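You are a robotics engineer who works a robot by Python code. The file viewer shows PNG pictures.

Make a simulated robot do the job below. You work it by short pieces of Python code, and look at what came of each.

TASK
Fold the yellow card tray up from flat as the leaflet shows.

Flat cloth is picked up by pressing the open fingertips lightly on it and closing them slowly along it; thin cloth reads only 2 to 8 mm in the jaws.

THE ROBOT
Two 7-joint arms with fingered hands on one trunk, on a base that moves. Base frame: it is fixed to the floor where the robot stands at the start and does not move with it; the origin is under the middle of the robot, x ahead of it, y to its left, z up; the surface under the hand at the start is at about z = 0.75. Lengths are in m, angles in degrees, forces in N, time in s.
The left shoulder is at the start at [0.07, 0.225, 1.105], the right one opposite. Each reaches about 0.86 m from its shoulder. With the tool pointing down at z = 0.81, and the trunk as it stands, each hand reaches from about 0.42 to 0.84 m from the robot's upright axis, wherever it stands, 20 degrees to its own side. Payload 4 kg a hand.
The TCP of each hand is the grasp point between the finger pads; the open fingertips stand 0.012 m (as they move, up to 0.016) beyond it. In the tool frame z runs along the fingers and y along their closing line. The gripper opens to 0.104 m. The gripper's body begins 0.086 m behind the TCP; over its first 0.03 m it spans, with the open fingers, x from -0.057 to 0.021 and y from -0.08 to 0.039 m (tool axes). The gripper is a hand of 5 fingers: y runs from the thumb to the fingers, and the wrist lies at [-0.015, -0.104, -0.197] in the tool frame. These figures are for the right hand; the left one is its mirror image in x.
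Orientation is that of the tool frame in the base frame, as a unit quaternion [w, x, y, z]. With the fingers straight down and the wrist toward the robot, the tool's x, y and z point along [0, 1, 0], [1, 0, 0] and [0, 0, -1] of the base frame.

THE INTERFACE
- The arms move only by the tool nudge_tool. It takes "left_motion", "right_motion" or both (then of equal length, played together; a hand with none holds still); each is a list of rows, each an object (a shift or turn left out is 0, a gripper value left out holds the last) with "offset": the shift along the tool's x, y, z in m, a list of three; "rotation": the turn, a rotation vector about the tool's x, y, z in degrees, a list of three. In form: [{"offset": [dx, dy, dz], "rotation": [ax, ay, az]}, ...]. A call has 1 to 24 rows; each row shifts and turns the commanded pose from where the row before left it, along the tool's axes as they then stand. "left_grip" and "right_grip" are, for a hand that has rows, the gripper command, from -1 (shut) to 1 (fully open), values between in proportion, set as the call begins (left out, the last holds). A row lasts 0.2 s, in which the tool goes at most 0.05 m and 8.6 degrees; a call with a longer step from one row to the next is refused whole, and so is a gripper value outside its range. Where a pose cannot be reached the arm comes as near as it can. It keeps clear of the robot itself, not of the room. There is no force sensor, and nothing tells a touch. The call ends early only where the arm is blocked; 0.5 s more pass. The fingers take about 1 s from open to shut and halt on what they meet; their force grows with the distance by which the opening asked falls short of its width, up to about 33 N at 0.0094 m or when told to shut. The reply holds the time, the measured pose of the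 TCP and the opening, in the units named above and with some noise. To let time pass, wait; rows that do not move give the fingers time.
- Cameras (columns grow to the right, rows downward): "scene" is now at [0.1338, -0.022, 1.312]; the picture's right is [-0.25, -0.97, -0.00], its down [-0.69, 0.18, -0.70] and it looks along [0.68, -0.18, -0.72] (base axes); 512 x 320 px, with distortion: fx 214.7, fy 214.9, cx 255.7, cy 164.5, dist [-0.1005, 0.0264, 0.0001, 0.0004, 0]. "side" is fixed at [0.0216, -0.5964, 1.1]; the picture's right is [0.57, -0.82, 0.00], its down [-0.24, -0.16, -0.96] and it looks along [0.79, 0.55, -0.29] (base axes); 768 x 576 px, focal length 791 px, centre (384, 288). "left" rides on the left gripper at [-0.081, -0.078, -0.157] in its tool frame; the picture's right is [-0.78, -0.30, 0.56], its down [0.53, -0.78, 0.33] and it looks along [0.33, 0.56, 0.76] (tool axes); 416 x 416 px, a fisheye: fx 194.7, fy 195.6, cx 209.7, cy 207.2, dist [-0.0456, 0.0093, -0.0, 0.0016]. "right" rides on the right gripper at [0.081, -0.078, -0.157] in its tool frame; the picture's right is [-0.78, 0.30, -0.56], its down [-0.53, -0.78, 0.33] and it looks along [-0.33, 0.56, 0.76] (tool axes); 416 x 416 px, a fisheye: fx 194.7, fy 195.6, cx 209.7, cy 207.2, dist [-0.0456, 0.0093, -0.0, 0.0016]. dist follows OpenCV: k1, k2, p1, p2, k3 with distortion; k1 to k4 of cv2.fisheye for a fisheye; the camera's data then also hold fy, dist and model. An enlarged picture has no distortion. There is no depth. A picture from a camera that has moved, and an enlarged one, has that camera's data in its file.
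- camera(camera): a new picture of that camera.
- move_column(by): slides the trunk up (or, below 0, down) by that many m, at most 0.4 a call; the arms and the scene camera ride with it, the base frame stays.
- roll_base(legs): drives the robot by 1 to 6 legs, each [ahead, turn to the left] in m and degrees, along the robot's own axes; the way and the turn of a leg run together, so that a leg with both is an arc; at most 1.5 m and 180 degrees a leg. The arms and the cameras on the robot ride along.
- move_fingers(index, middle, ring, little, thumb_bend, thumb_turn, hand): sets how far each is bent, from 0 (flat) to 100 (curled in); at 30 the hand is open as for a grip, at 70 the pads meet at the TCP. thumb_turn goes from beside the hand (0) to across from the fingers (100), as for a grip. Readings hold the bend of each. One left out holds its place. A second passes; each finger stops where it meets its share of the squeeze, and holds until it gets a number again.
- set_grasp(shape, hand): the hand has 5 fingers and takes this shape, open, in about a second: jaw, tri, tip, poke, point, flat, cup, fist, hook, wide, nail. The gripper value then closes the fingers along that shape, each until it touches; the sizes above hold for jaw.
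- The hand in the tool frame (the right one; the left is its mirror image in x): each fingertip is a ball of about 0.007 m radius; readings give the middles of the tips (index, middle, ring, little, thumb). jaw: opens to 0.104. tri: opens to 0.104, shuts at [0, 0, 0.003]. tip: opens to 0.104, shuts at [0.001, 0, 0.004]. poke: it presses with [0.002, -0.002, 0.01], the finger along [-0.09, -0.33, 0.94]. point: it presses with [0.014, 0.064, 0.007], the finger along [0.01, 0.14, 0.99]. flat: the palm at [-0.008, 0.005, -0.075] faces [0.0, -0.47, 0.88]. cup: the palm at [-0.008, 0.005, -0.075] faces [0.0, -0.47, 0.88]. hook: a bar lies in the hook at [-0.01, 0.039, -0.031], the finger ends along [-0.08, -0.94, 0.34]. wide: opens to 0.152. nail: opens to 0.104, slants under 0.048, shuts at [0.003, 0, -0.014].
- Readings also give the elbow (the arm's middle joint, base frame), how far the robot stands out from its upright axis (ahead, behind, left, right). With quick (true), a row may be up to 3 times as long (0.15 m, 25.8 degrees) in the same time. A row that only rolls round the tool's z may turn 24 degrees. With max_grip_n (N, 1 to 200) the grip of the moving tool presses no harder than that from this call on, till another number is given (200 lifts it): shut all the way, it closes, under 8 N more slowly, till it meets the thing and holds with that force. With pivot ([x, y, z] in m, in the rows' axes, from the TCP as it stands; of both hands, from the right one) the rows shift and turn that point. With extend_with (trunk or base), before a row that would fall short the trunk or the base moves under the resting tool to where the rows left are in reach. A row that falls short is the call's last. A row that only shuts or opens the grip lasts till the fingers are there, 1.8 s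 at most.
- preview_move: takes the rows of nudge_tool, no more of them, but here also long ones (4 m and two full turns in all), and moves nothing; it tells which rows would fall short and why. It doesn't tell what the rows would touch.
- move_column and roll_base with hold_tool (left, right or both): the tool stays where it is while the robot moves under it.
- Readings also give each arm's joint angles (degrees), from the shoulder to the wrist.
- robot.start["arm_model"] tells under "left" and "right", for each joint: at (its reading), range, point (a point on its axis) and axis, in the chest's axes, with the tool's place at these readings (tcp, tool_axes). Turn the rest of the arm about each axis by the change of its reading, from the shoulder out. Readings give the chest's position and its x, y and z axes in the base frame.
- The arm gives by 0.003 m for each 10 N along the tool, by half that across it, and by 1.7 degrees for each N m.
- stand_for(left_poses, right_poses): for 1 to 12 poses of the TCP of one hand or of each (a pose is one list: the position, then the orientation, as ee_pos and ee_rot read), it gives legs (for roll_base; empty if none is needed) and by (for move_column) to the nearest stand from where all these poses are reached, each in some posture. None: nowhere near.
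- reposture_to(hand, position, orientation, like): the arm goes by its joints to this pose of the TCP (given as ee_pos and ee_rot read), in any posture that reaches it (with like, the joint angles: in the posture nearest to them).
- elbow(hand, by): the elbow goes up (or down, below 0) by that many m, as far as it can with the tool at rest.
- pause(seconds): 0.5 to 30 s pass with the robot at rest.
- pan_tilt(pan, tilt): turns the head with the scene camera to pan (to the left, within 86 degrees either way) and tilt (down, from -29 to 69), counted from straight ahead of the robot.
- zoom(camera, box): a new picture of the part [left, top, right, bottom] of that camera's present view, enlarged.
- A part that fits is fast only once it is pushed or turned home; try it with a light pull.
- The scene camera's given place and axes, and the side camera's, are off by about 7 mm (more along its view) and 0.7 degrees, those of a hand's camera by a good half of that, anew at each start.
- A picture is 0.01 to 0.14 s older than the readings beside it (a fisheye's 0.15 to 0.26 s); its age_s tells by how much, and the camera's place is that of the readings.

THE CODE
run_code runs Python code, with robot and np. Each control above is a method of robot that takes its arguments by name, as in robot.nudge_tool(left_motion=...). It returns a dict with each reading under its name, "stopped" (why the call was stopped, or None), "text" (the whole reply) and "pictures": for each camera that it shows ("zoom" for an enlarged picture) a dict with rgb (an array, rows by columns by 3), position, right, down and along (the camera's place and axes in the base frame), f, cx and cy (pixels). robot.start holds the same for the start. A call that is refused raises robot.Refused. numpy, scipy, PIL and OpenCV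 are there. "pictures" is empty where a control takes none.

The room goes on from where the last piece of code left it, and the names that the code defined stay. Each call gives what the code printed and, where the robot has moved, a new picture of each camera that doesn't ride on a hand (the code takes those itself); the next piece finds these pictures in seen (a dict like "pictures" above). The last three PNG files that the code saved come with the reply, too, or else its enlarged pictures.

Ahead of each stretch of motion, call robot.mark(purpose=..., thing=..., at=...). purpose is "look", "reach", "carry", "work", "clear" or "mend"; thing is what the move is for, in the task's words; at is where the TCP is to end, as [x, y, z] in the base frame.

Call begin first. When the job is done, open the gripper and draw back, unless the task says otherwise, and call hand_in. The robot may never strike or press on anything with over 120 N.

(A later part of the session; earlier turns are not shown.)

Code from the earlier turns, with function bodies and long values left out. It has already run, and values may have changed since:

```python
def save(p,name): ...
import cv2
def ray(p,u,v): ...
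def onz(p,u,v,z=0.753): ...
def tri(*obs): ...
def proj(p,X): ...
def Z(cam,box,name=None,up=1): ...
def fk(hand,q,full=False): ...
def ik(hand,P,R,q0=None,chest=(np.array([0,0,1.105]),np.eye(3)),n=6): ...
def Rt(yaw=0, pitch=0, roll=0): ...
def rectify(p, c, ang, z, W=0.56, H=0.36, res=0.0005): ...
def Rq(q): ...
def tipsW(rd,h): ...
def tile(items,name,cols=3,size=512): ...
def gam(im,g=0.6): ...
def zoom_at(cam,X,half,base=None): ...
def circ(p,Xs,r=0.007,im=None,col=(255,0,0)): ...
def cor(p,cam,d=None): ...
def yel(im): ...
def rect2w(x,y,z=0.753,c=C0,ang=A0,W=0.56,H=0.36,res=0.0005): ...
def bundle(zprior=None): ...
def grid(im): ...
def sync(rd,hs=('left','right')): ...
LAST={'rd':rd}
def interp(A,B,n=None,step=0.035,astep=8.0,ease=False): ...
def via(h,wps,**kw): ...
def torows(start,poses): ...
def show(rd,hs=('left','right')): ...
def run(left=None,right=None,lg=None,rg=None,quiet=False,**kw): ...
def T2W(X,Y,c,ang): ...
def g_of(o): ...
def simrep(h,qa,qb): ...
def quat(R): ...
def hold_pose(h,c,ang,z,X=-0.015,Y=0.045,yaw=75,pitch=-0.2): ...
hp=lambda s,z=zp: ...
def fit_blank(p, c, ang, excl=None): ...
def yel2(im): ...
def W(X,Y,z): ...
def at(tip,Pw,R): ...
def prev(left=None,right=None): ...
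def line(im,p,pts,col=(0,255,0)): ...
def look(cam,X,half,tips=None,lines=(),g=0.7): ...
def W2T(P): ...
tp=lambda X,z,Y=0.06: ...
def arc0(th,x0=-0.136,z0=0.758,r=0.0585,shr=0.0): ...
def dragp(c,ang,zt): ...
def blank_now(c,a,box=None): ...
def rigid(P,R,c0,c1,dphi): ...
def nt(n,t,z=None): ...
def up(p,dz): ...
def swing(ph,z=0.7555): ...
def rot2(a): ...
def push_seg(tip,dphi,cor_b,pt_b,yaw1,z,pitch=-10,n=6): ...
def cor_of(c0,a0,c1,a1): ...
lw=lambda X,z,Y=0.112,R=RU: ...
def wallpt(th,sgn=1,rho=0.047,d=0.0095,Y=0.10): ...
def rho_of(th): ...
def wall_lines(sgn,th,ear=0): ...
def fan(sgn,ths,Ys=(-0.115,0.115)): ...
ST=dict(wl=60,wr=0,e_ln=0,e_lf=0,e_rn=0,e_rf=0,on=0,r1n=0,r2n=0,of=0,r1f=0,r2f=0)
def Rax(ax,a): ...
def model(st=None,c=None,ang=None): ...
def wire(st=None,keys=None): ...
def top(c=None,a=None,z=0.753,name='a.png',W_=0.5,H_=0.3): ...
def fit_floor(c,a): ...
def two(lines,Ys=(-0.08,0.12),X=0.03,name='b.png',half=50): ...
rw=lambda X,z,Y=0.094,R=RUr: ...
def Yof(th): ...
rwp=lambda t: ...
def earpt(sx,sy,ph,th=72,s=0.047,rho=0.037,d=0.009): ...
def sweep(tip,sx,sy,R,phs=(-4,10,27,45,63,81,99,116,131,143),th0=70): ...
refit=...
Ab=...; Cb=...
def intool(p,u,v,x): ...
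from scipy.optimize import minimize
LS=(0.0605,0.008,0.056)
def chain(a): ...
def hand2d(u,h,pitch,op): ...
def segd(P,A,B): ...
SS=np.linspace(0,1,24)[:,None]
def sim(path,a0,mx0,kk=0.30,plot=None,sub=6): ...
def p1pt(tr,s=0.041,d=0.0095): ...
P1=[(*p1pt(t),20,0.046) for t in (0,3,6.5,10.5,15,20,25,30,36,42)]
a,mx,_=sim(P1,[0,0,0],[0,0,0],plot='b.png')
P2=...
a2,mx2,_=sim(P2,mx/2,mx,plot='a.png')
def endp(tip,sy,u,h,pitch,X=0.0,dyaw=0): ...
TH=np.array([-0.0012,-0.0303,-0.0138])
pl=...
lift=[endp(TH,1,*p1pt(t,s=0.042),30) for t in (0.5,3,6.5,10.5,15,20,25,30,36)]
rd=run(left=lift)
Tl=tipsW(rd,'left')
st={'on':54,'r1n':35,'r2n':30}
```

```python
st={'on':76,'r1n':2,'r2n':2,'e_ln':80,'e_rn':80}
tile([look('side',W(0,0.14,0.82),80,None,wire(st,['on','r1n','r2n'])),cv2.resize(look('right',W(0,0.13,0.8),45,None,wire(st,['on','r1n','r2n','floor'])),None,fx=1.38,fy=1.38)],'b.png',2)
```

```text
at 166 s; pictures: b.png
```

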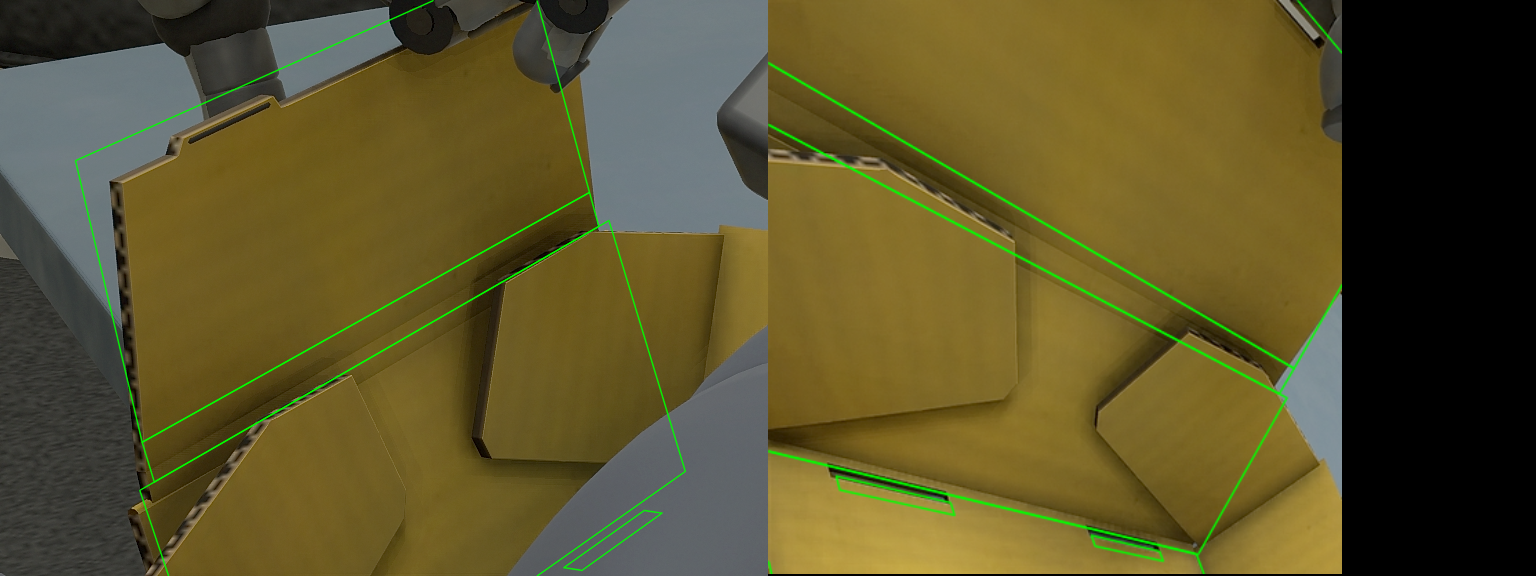

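```python
def cpt(b,t1,t2=None,s=0.037,d=0.0095):
    t2=t1 if t2 is None else t2
    a=np.radians([b,t1,t2]); c=chain(a); ang=a.sum(); return c[2]+s*np.array([-np.cos(ang),np.sin(ang)])+d*np.array([-np.sin(ang),-np.cos(ang)])
pts=[cpt(81,7),cpt(88,10),cpt(90,16),cpt(90,23),cpt(90,30),cpt(90,37)]
print(np.array(pts))
pl=[endp(TH,1,*p,30) for p in pts]
robot.mark(purpose='work',thing='near end wall of the yellow card tray',at=list(pl[-1][0]))
if prev(left=pl):
    rd=run(left=pl); Tl=tipsW(rd,'left'); print(W2T(Tl[[0,4]]),rd['left_elbow'])
    st={'on':88,'r1n':36,'r2n':36}
    tile([look('side',W(0,0.12,0.81),80,None,wire(st,['on','r1n','r2n'])),cv2.resize(look('scene',W(0.0,0.10,0.79),60,Tl[[0,4]],wire(st,['floor','on','r1n','r2n'])),None,fx=1.5,fy=1.5)],'b.png',2)
```

```text
[[-0.016   0.1054]
 [ 0.0014  0.1065]
 [ 0.0138  0.1046]
 [ 0.0231  0.1004]
 [ 0.0313  0.0942]
 [ 0.0378  0.0862]]
every row is in reach
left pos [ 0.4902 -0.0536  0.8442] err mm [-2.9  1.4  3.3] rot err [ 0.2 -0.  -0.1] open 0.0454 bend [61.0, 93.0, 95.0, 96.0, 40.0, 100.0]
   q [48.2, 57.5, -66.6, 116.4, 59.4, -21.3, 6.4] tips [[-0.0006, 0.0305, -0.0131], [0.0094, -0.0031, -0.047], [0.0256, -0.0075, -0.0545], [0.0359, -0.0082, -0.061], [-0.0011, -0.0302, -0.015]]
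t 167.7 stopped None
[[-0.0018  0.0288  0.8707]
 [-0.0022  0.0824  0.8422]] [0.3597, 0.429, 0.9805]
at 168 s; pictures: scene, side, b.png
```

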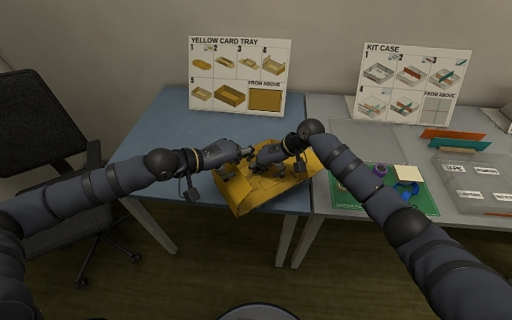

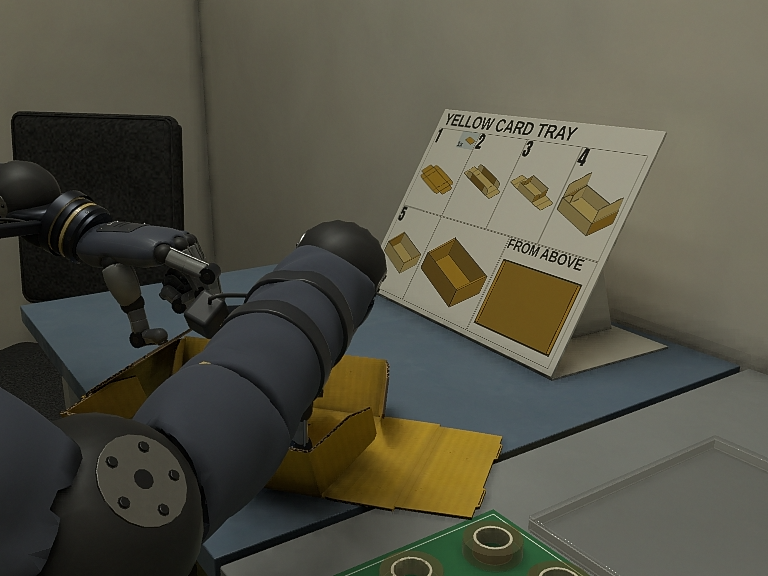

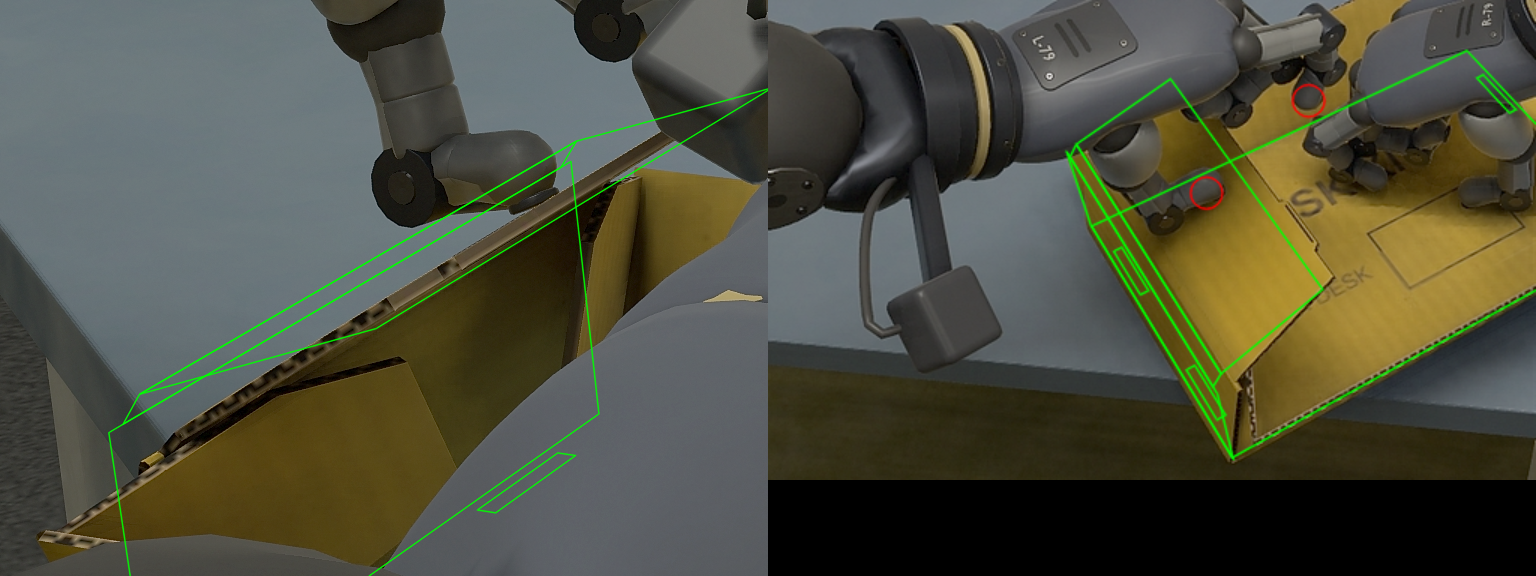

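```python
pts=[(0.024,0.099),(0.0,0.107),(-0.03,0.108),(-0.065,0.108),(-0.10,0.110),(-0.128,0.110),(-0.14,0.108)]
pl=[endp(TH,1,*p,30+4*i/6) for i,p in enumerate(pts)]
robot.mark(purpose='reach',thing='near end wall of the yellow card tray',at=list(pl[-1][0]))
if prev(left=pl):
    rd=run(left=pl,quiet=True)
    rd=robot.set_grasp(shape='jaw',hand='left'); show(rd)
    c_,a_,cc=refit([(Cb,Ab)])
    if cc>0.45: Cb,Ab=c_,a_
    st={'on':48,'r1n':13,'r2n':13}
    tile([look('side',W(0,0.14,0.81),90,None,wire(st,['on','r1n','r2n'])),cv2.resize(look('scene',W(0.0,0.12,0.79),60,None,wire(st,['floor','on','r1n','r2n','e_ln','e_rn','wl','wr'])),None,fx=1.5,fy=1.5)],'b.png',2)
```

```text
every row is in reach
left pos [0.4399 0.1152 0.8639] err mm [-1.9 -0.4 -1.1] rot err [0.3 0.1 0.1] open 0.0959 bend [30.0, 35.0, 36.0, 39.0, 34.0, 98.0]
   q [-27.4, 58.4, 16.0, 128.1, 106.0, -37.3, -50.2] tips [[-0.0058, 0.058, 0.0032], [0.0105, 0.0524, 0.005], [0.0274, 0.0507, 0.002], [0.0436, 0.0494, -0.0152], [-0.0013, -0.0587, 0.0015]]
right pos [ 0.5177 -0.1356  0.7438] err mm [-1.   3.   7.3] rot err [ 0.  -0.5  0.2] open 0.0336 bend [71.0, 94.0, 96.0, 97.0, 50.0, 100.0]
   q [50.9, 11.0, -51.3, 69.3, 69.5, -71.5, -46.3] tips [[0.0025, 0.0212, -0.0163], [-0.0092, -0.0039, -0.0491], [-0.0256, -0.0069, -0.0571], [-0.0373, -0.0081, -0.0632], [0.0014, -0.0226, -0.017]]
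t 171.5 stopped None
(array([ 0.5054, -0.0998]), 16.70445442199707, 0.6219102260015791) (np.float64(0.5073221978142232), np.float64(0.08975071007206581), 37.90445442199707)
at 172 s; pictures: scene, side, b.png
```

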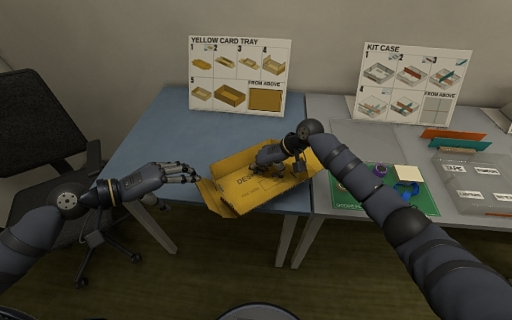

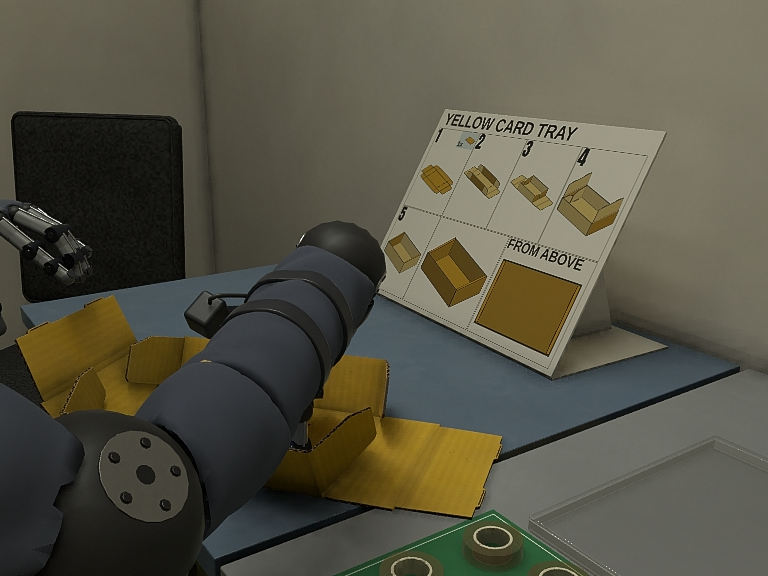

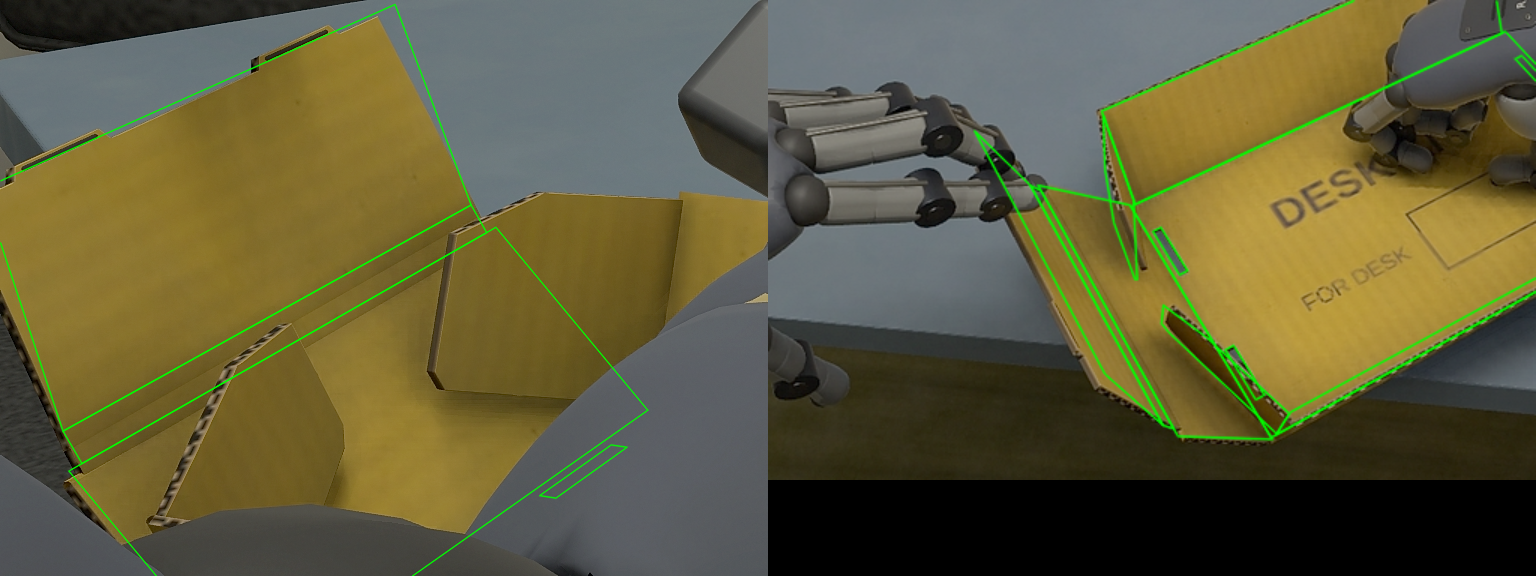

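```python
def jawF(sy,F,pitch,op,X=-0.008): return endp(np.array([0,op/2+0.007,0.004]),sy,F[0],F[1],pitch,X)
def jawT(sy,h,pitch,op,u=-0.0105,X=-0.008): return endp(np.array([0,-op/2-0.007,0.003]),sy,u,h,pitch,X)
OP=0.048
pl=[jawF(1,(-0.088,0.125),35,OP),jawF(1,(-0.094,0.112),37,OP),jawF(1,(-0.093,0.098),39,OP),jawF(1,(-0.084,0.089),40,OP)]
pts=[cpt(50,11,s=0.034,d=0.012),cpt(62,11,s=0.033,d=0.011),cpt(75,11,s=0.033),cpt(86,12,s=0.033),cpt(90,18,s=0.033),cpt(90,26,s=0.033),cpt(90,33,s=0.033)]
print(np.array(pts))
p2=[jawF(1,p,40,OP) for p in pts]+[jawT(1,0.042,40,OP)]
p3=[jawT(1,0.041,33,OP),jawT(1,0.040,26,OP),jawT(1,0.039,19,OP),jawT(1,0.037,12,OP)]
robot.mark(purpose='work',thing='near end wall of the yellow card tray',at=list(p2[-1][0]))
if prev(left=pl+p2+p3):
    rd=run(left=pl+p2,lg=g_of(OP)); Tl=tipsW(rd,'left'); print(W2T(Tl),rd['left_elbow'])
    st={'on':90,'r1n':40,'r2n':40}
    tile([look('side',W(0,0.12,0.81),80,None,wire(st,['on','r1n','r2n'])),cv2.resize(look('scene',W(0.0,0.10,0.79),60,Tl[[0,4]],wire(st,['floor','on','r1n','r2n'])),None,fx=1.5,fy=1.5)],'b.png',2)
```

```text
[[-0.0647  0.082 ]
 [-0.0451  0.0927]
 [-0.0216  0.1003]
 [-0.0007  0.1025]
 [ 0.0142  0.1004]
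 [ 0.0237  0.0955]
 [ 0.0306  0.0893]]
every row is in reach
left pos [0.4663 0.0007 0.8186] err mm [-1.   1.1  2.9] rot err [-0.2 -0.1  0.2] open 0.0486 bend [52.0, 52.0, 51.0, 51.0, 51.0, 100.0]
   q [-1.3, 44.1, -15.2, 118.5, 87.3, -31.1, -45.6] tips [[-0.0066, 0.0313, 0.0038], [0.012, 0.0305, 0.003], [0.027, 0.0319, -0.0005], [0.0419, 0.0345, -0.012], [0.0004, -0.0324, 0.0026]]
t 174.6 stopped None
[[-0.0151  0.0811  0.8359]
 [ 0.0035  0.0823  0.836 ]
 [ 0.0185  0.0836  0.8396]
 [ 0.0333  0.0891  0.8501]
 [-0.0083  0.1306  0.7957]] [0.2164, 0.4343, 0.8641]
at 175 s; pictures: scene, side, b.png
```

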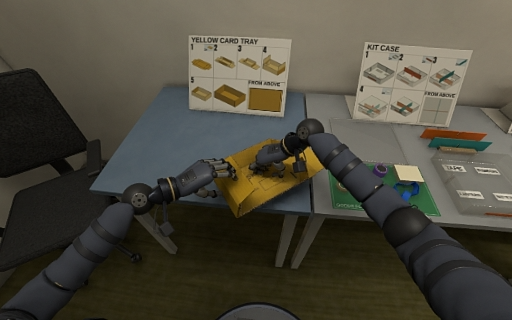

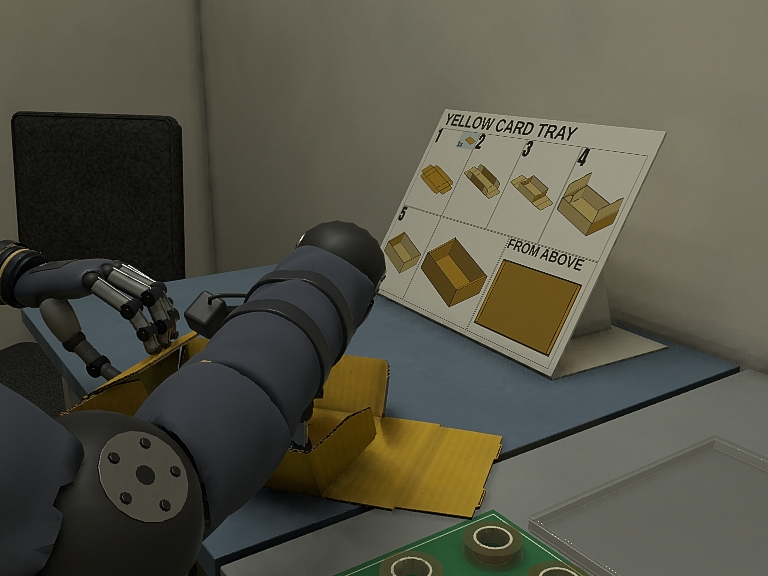

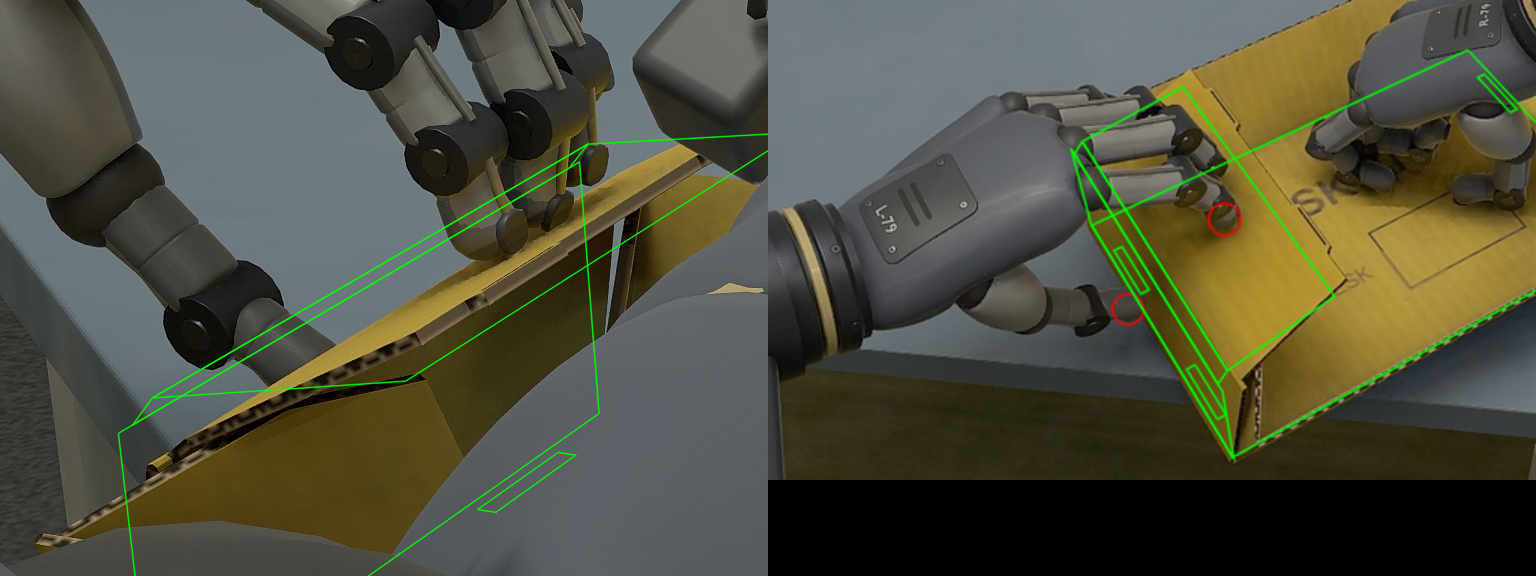

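```python
import inspect
rd=LAST['rd']
tl=tipsW(rd,'left')
print(np.round(W2T(tl),4))
a=look('scene',W(0,0.10,0.79),55,tl)
b=look('side',W(0,0.10,0.79),110,tl)
c=gam(robot.camera(camera='left')['pictures']['left']['rgb'],0.7)
d=gam(robot.camera(camera='right')['pictures']['right']['rgb'],0.7)
tile([a,b,cv2.resize(c,(512,512)),cv2.resize(d,(512,512))],'a.png',2)
print(a.shape,b.shape)
```

```text
[[-0.0151  0.0811  0.8359]
 [ 0.0035  0.0823  0.836 ]
 [ 0.0185  0.0836  0.8396]
 [ 0.0333  0.0891  0.8501]
 [-0.0083  0.1306  0.7957]]
(320, 512, 3) (576, 768, 3)
at 175 s; pictures: a.png
```

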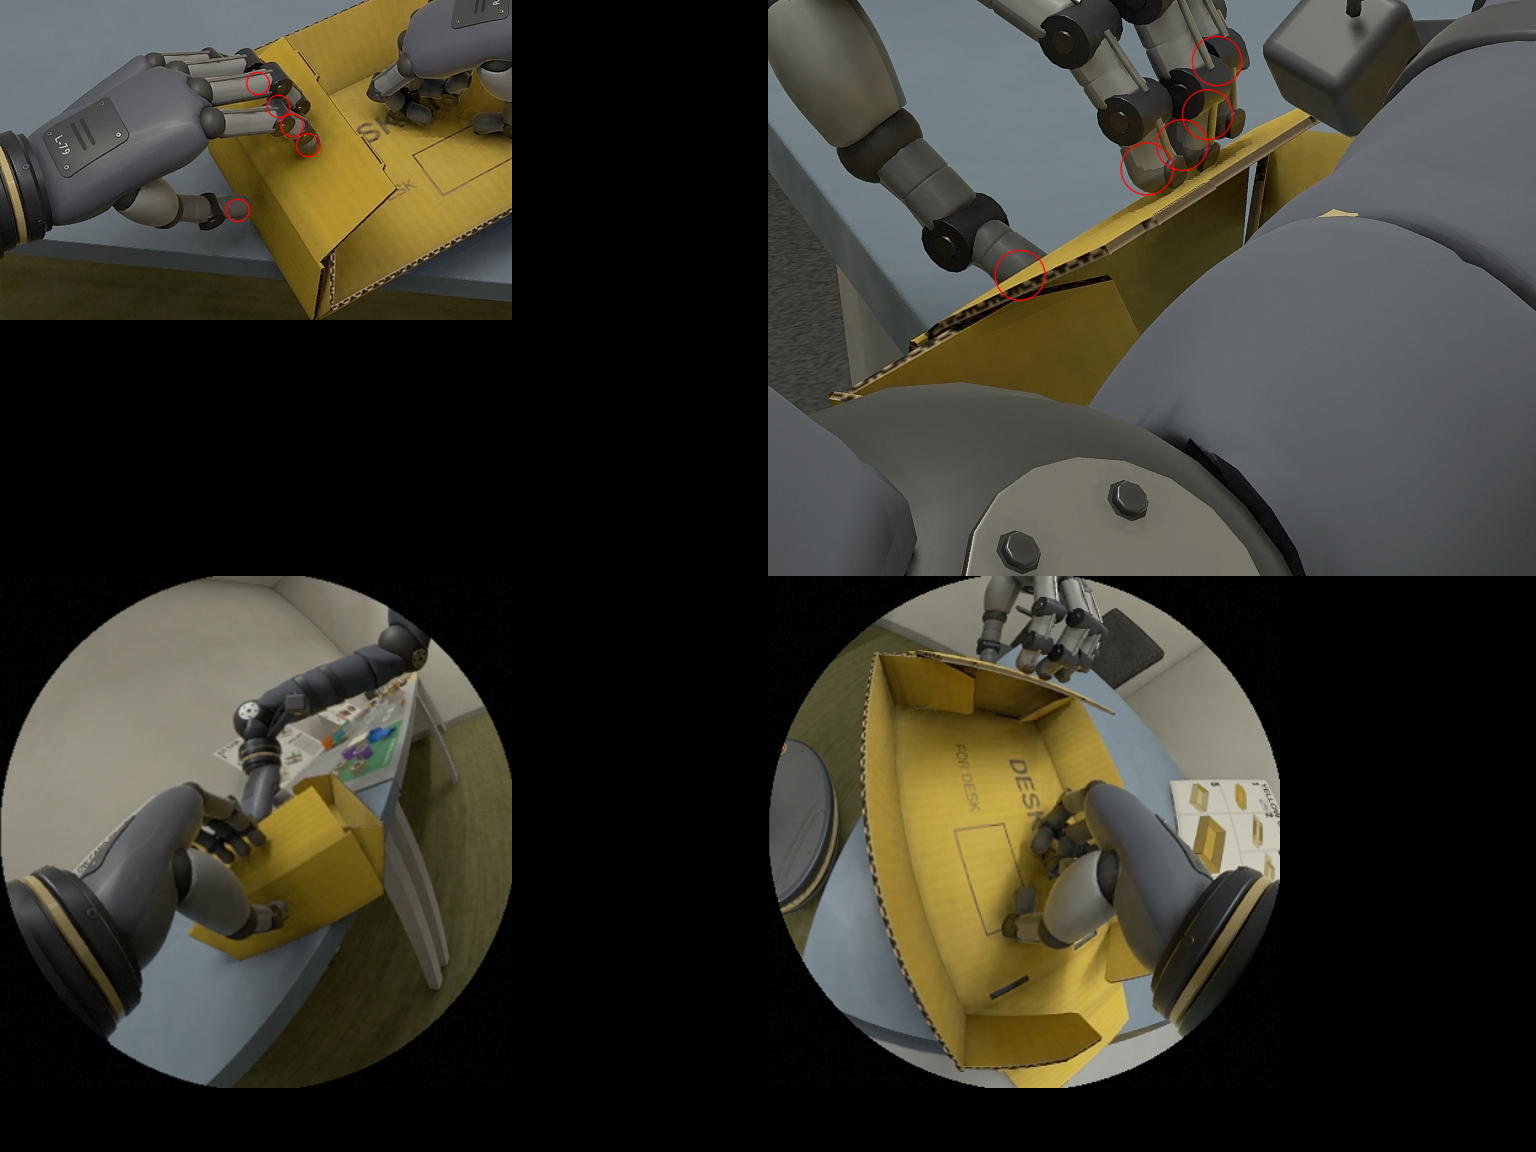

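```python
p3=[jawT(1,0.041,33,OP),jawT(1,0.040,26,OP),jawT(1,0.039,19,OP),jawT(1,0.037,12,OP)]
robot.mark(purpose='work',thing='inner wall of the yellow card tray',at=[float(x) for x in p3[-1][0]])
rd=run(left=p3)
def views(Y=0.10,h='left',name='a.png'):
    rd=LAST['rd']; tl=tipsW(rd,h); print(np.round(W2T(tl),4))
    o='right' if h=='left' else 'left'
    a=cv2.resize(look('scene',W(0,Y,0.79),55),(768,480))
    b=look('side',W(0,Y,0.79),110)
    c=gam(robot.camera(camera=h)['pictures'][h]['rgb'],0.7)
    try: d=look(o,W(0,Y,0.785),70)
    except Exception as e: print(e); d=gam(robot.camera(camera=o)['pictures'][o]['rgb'],0.7)
    tile([a,b,cv2.resize(c,(576,576)),cv2.resize(d,(576,576))],name,2)
views()
```

```text
left pos [ 0.4684 -0.0078  0.8215] err mm [-1.1  0.1 23.6] rot err [-3.3 -1.4  0.2] open 0.047 bend [54.0, 54.0, 51.0, 51.0, 51.0, 100.0]
   q [20.2, 43.4, -26.8, 120.6, 60.3, -59.6, -10.5] tips [[-0.0057, 0.0283, 0.0028], [0.0117, 0.029, 0.0029], [0.027, 0.0319, -0.0005], [0.0419, 0.0345, -0.012], [0.0004, -0.0324, 0.0026]]
t 175.9 stopped None
[[-0.0147  0.0707  0.8263]
 [ 0.0027  0.0701  0.8265]
 [ 0.018   0.0682  0.8307]
 [ 0.0328  0.0688  0.8426]
 [-0.0087  0.1293  0.8103]]
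at 176 s; pictures: scene, side, a.png
```

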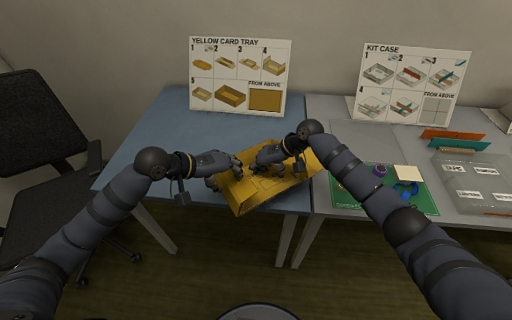

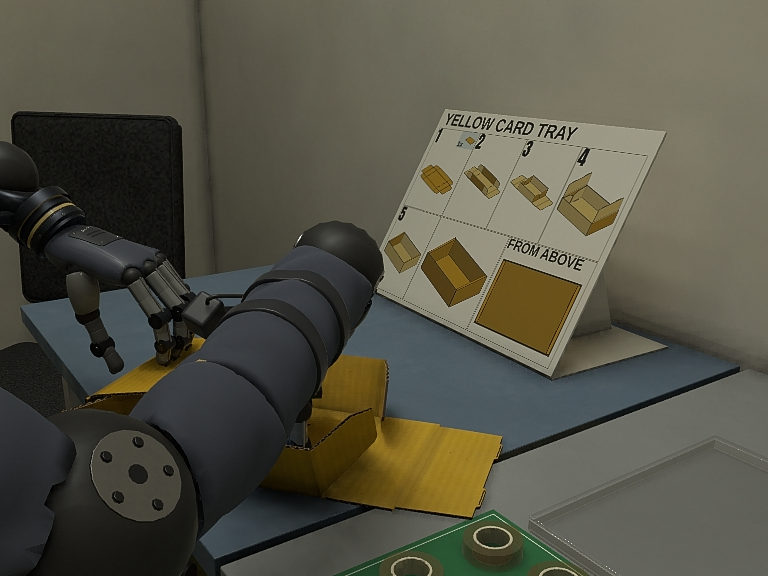

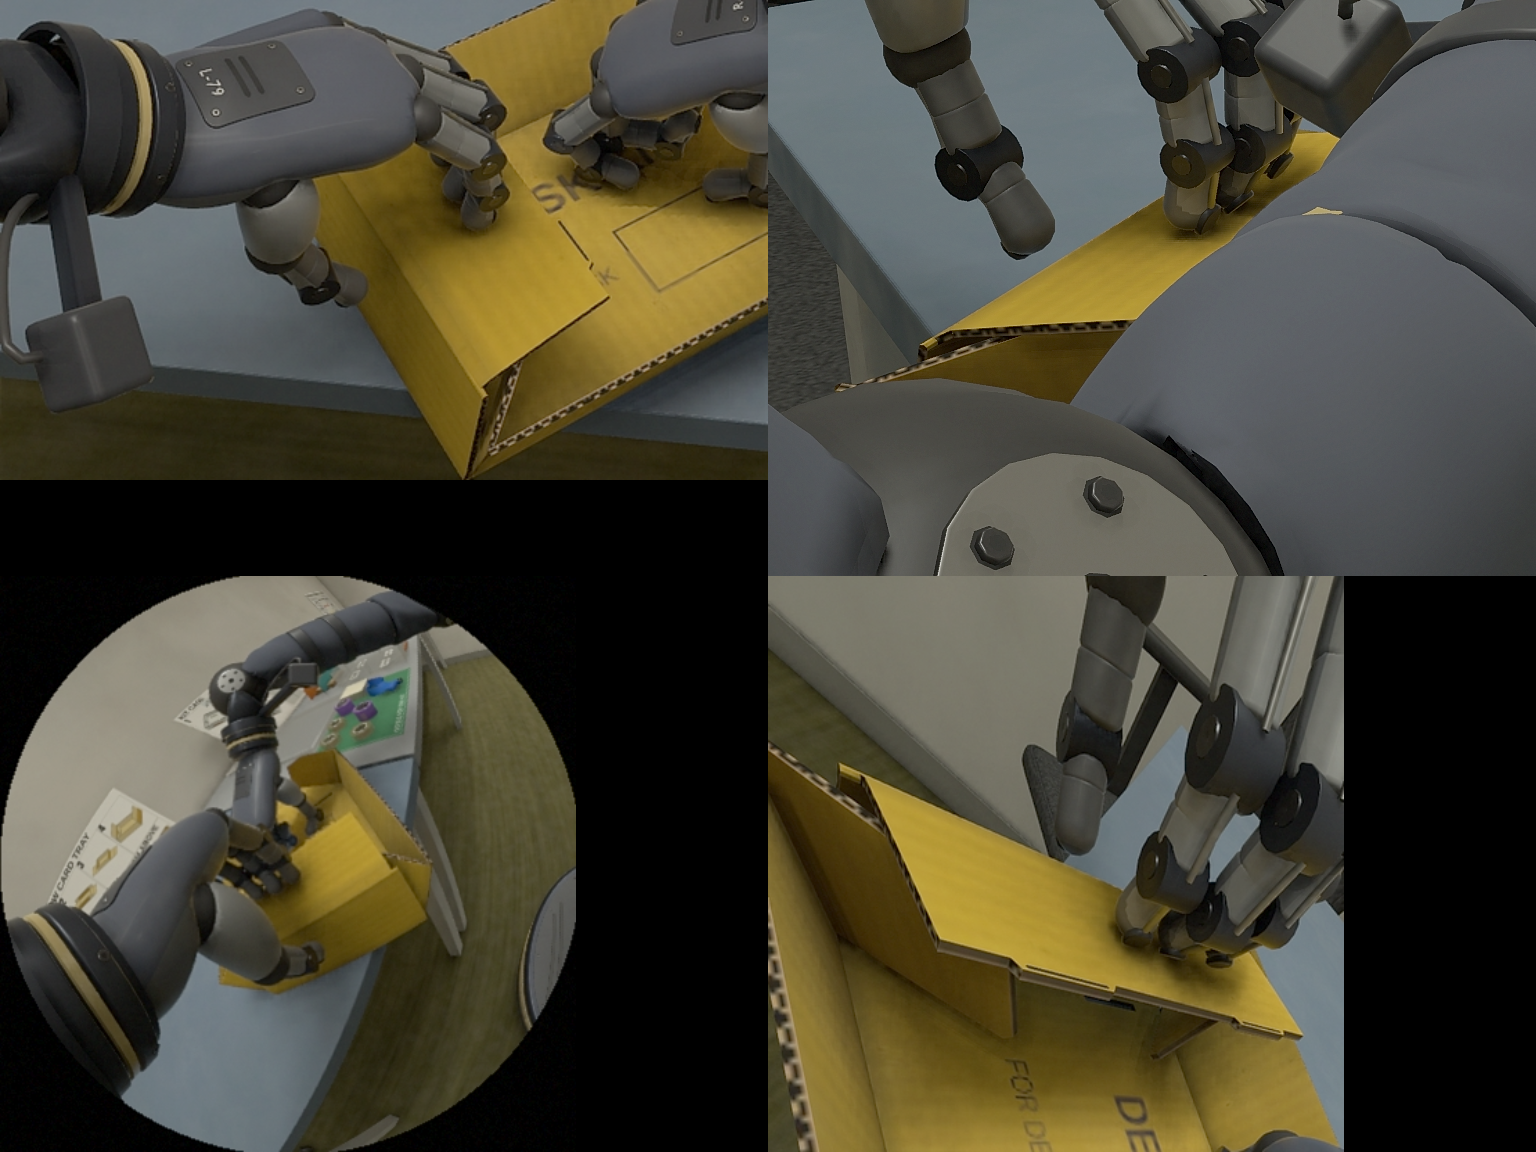

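```python
print(ST)
a=look('right',W(-0.04,0.10,0.785),45)
b=look('right',W(0.04,0.10,0.775),35)
c=cv2.resize(look('scene',W(-0.07,0.11,0.79),25),(768,480))
d=look('side',W(-0.06,0.11,0.805),60)
e=look('left',W(-0.05,0.11,0.79),60)
tile([cv2.resize(a,(576,576)),cv2.resize(b,(576,576)),c,d],'a.png',2)
tile([cv2.resize(e,(800,800))],'b.png',1)
```

```text
{'wl': 71, 'wr': 69, 'e_ln': 71, 'e_lf': 71, 'e_rn': 71, 'e_rf': 71, 'on': 0, 'r1n': 0, 'r2n': 0, 'of': 0, 'r1f': 0, 'r2f': 0}
at 176 s; pictures: a.png, b.png
```

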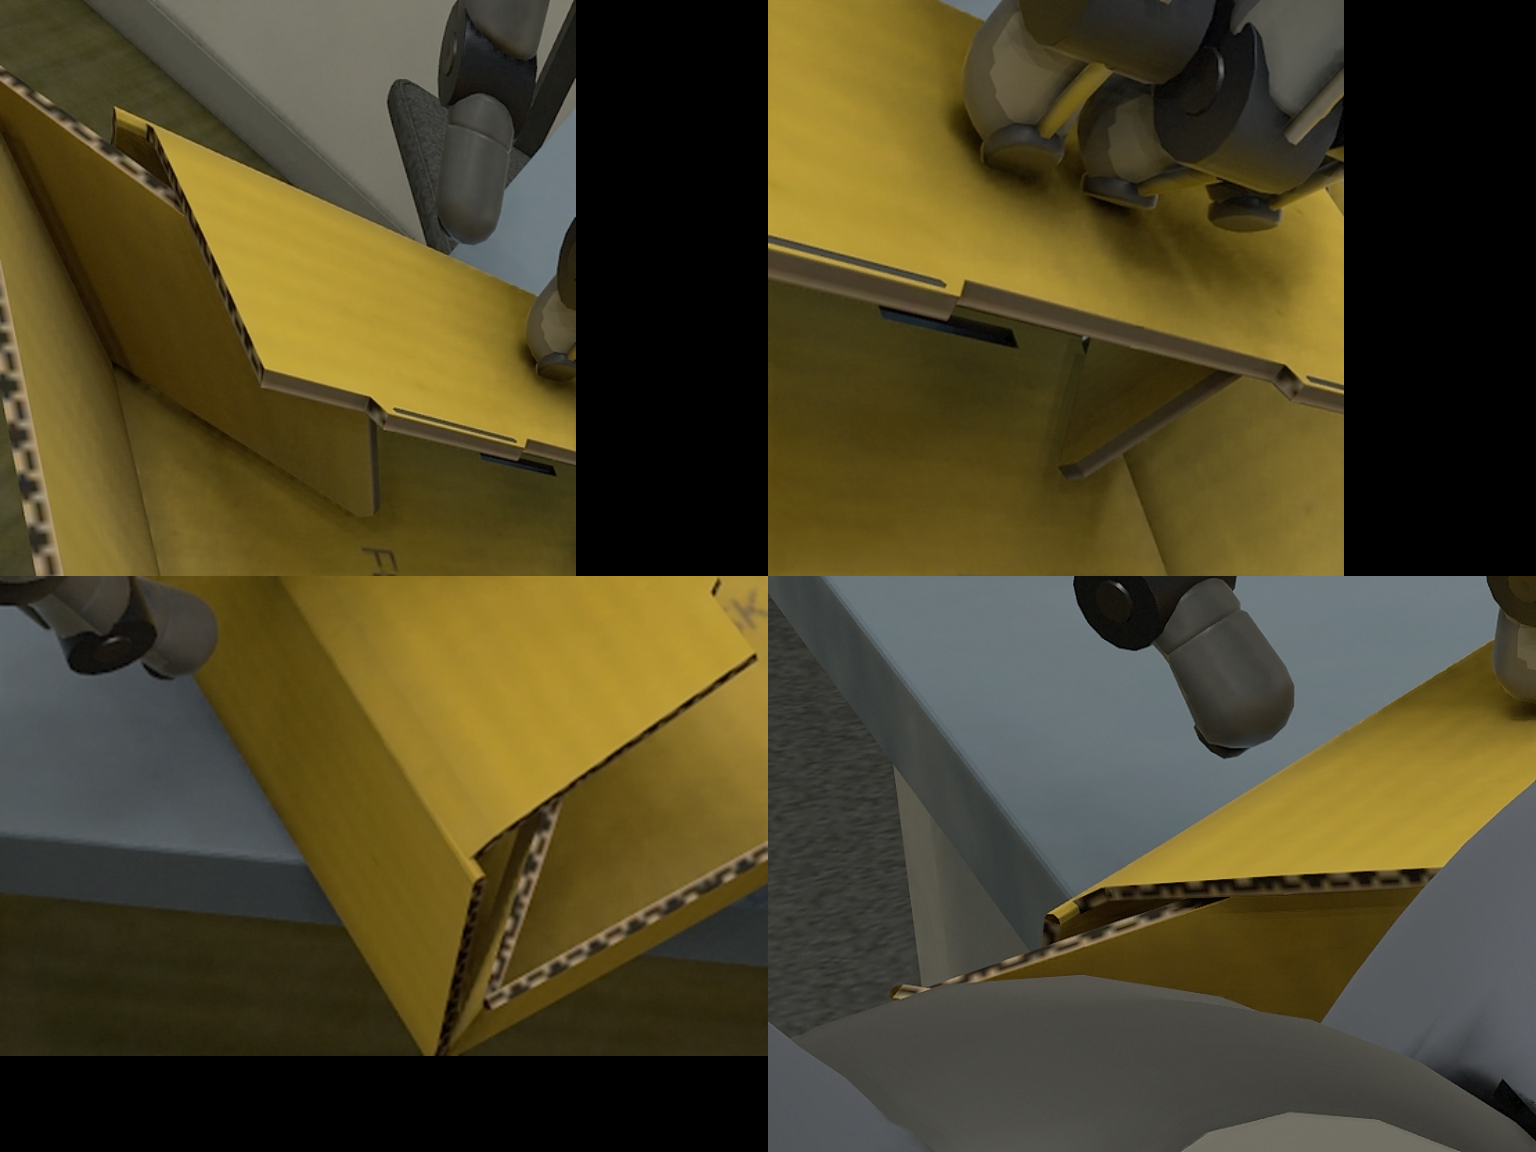

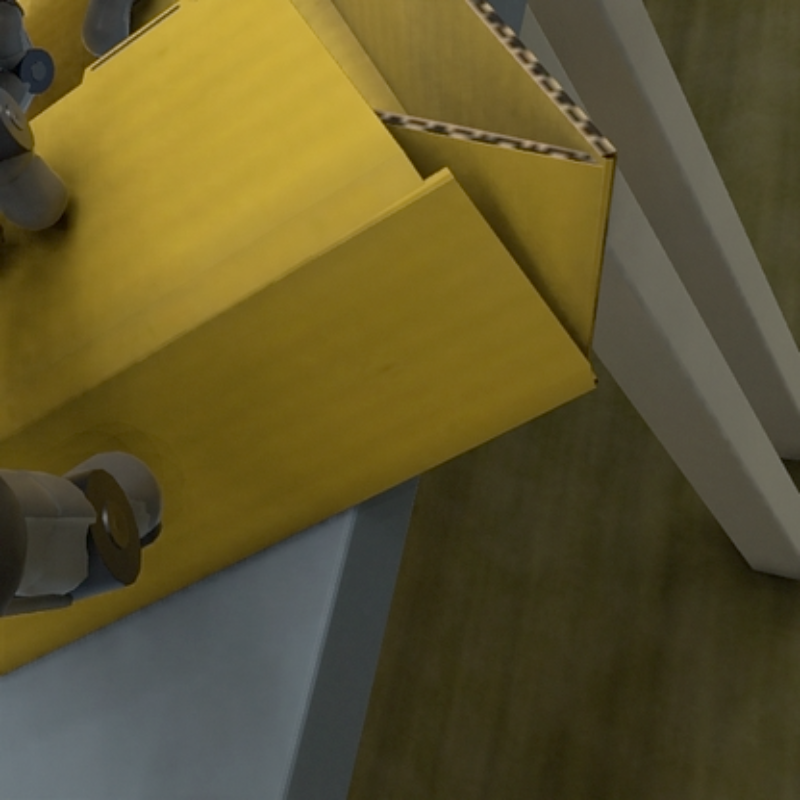

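```python
pa=cor(zoom_at('right',W(-0.04,0.10,0.785),45),'right'); pb=cor(zoom_at('right',W(0.04,0.10,0.775),35),'right')
pc=cor(zoom_at('scene',W(-0.07,0.11,0.79),25),'scene'); pd_=cor(zoom_at('side',W(-0.06,0.11,0.805),60),'side'); pe=cor(zoom_at('left',W(-0.05,0.11,0.79),60),'left')
print([p['rgb'].shape for p in (pa,pb,pc,pd_,pe)])
sa=pa['rgb'].shape[0]/576
for z in (0.753,0.758,0.765,0.772):
    print(z, W2T(onz(pa,368*sa,515*sa,z)).round(4), W2T(onz(pb,302*sa,474*sa,z)).round(4))
print('corner', W2T(onz(pa,117*sa,365*sa,0.753)).round(4))
```

```text
[(416, 416, 3), (416, 416, 3), (320, 512, 3), (576, 768, 3), (416, 416, 3)]
0.753 [[-0.0247  0.0824  0.753 ]] [[0.0564 0.083  0.753 ]]
0.758 [[-0.0275  0.0781  0.758 ]] [[0.0506 0.0787 0.758 ]]
0.765 [[-0.0316  0.0721  0.765 ]] [[0.0426 0.0727 0.765 ]]
0.772 [[-0.0356  0.0661  0.772 ]] [[0.0345 0.0666 0.772 ]]
corner [[-0.0775  0.1147  0.753 ]]
at 176 s; pictures: 557_zoom.png, 559_zoom.png, 561_zoom.png
```

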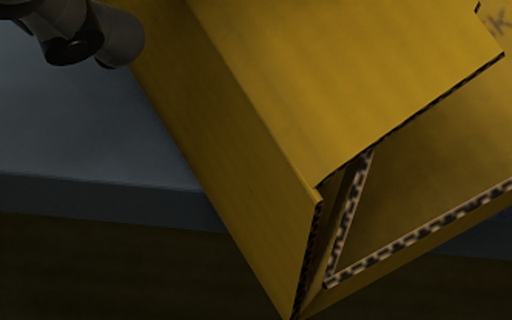

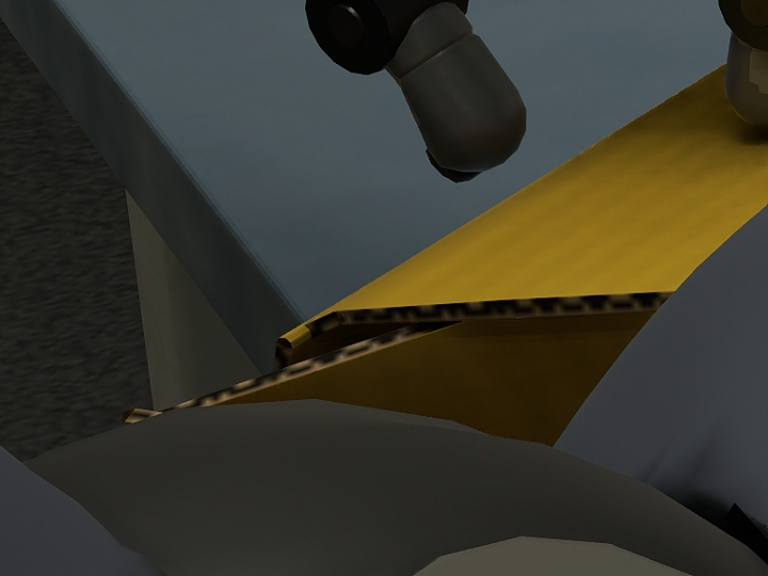

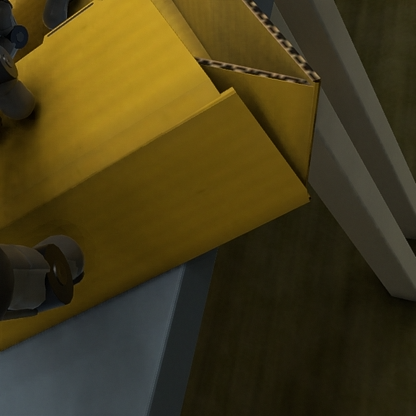

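```python
pl=[jawT(1,0.046,20,OP),jawT(1,0.045,28,OP),jawT(1,0.043,36,OP)]
robot.mark(purpose='mend',thing='inner wall of the yellow card tray',at=[float(x) for x in pl[-1][0]])
rd=run(left=pl)
views()
```

```text
left pos [ 0.4666 -0.0014  0.8162] err mm [-1.1  0.4  1.1] rot err [-0.1 -0.1 -0.2] open 0.0487 bend [51.0, 48.0, 51.0, 51.0, 51.0, 100.0]
   q [2.8, 47.0, -19.2, 119.3, 80.7, -32.3, -36.3] tips [[-0.0053, 0.0315, 0.0042], [0.0111, 0.0335, 0.0056], [0.027, 0.0319, -0.0005], [0.0419, 0.0345, -0.012], [0.0004, -0.0324, 0.0026]]
t 177.0 stopped None
[[-0.0144  0.0775  0.8314]
 [ 0.002   0.075   0.8315]
 [ 0.0179  0.0798  0.8355]
 [ 0.0329  0.0844  0.8463]
 [-0.0084  0.13    0.795 ]]
at 177 s; pictures: scene, side, a.png
```

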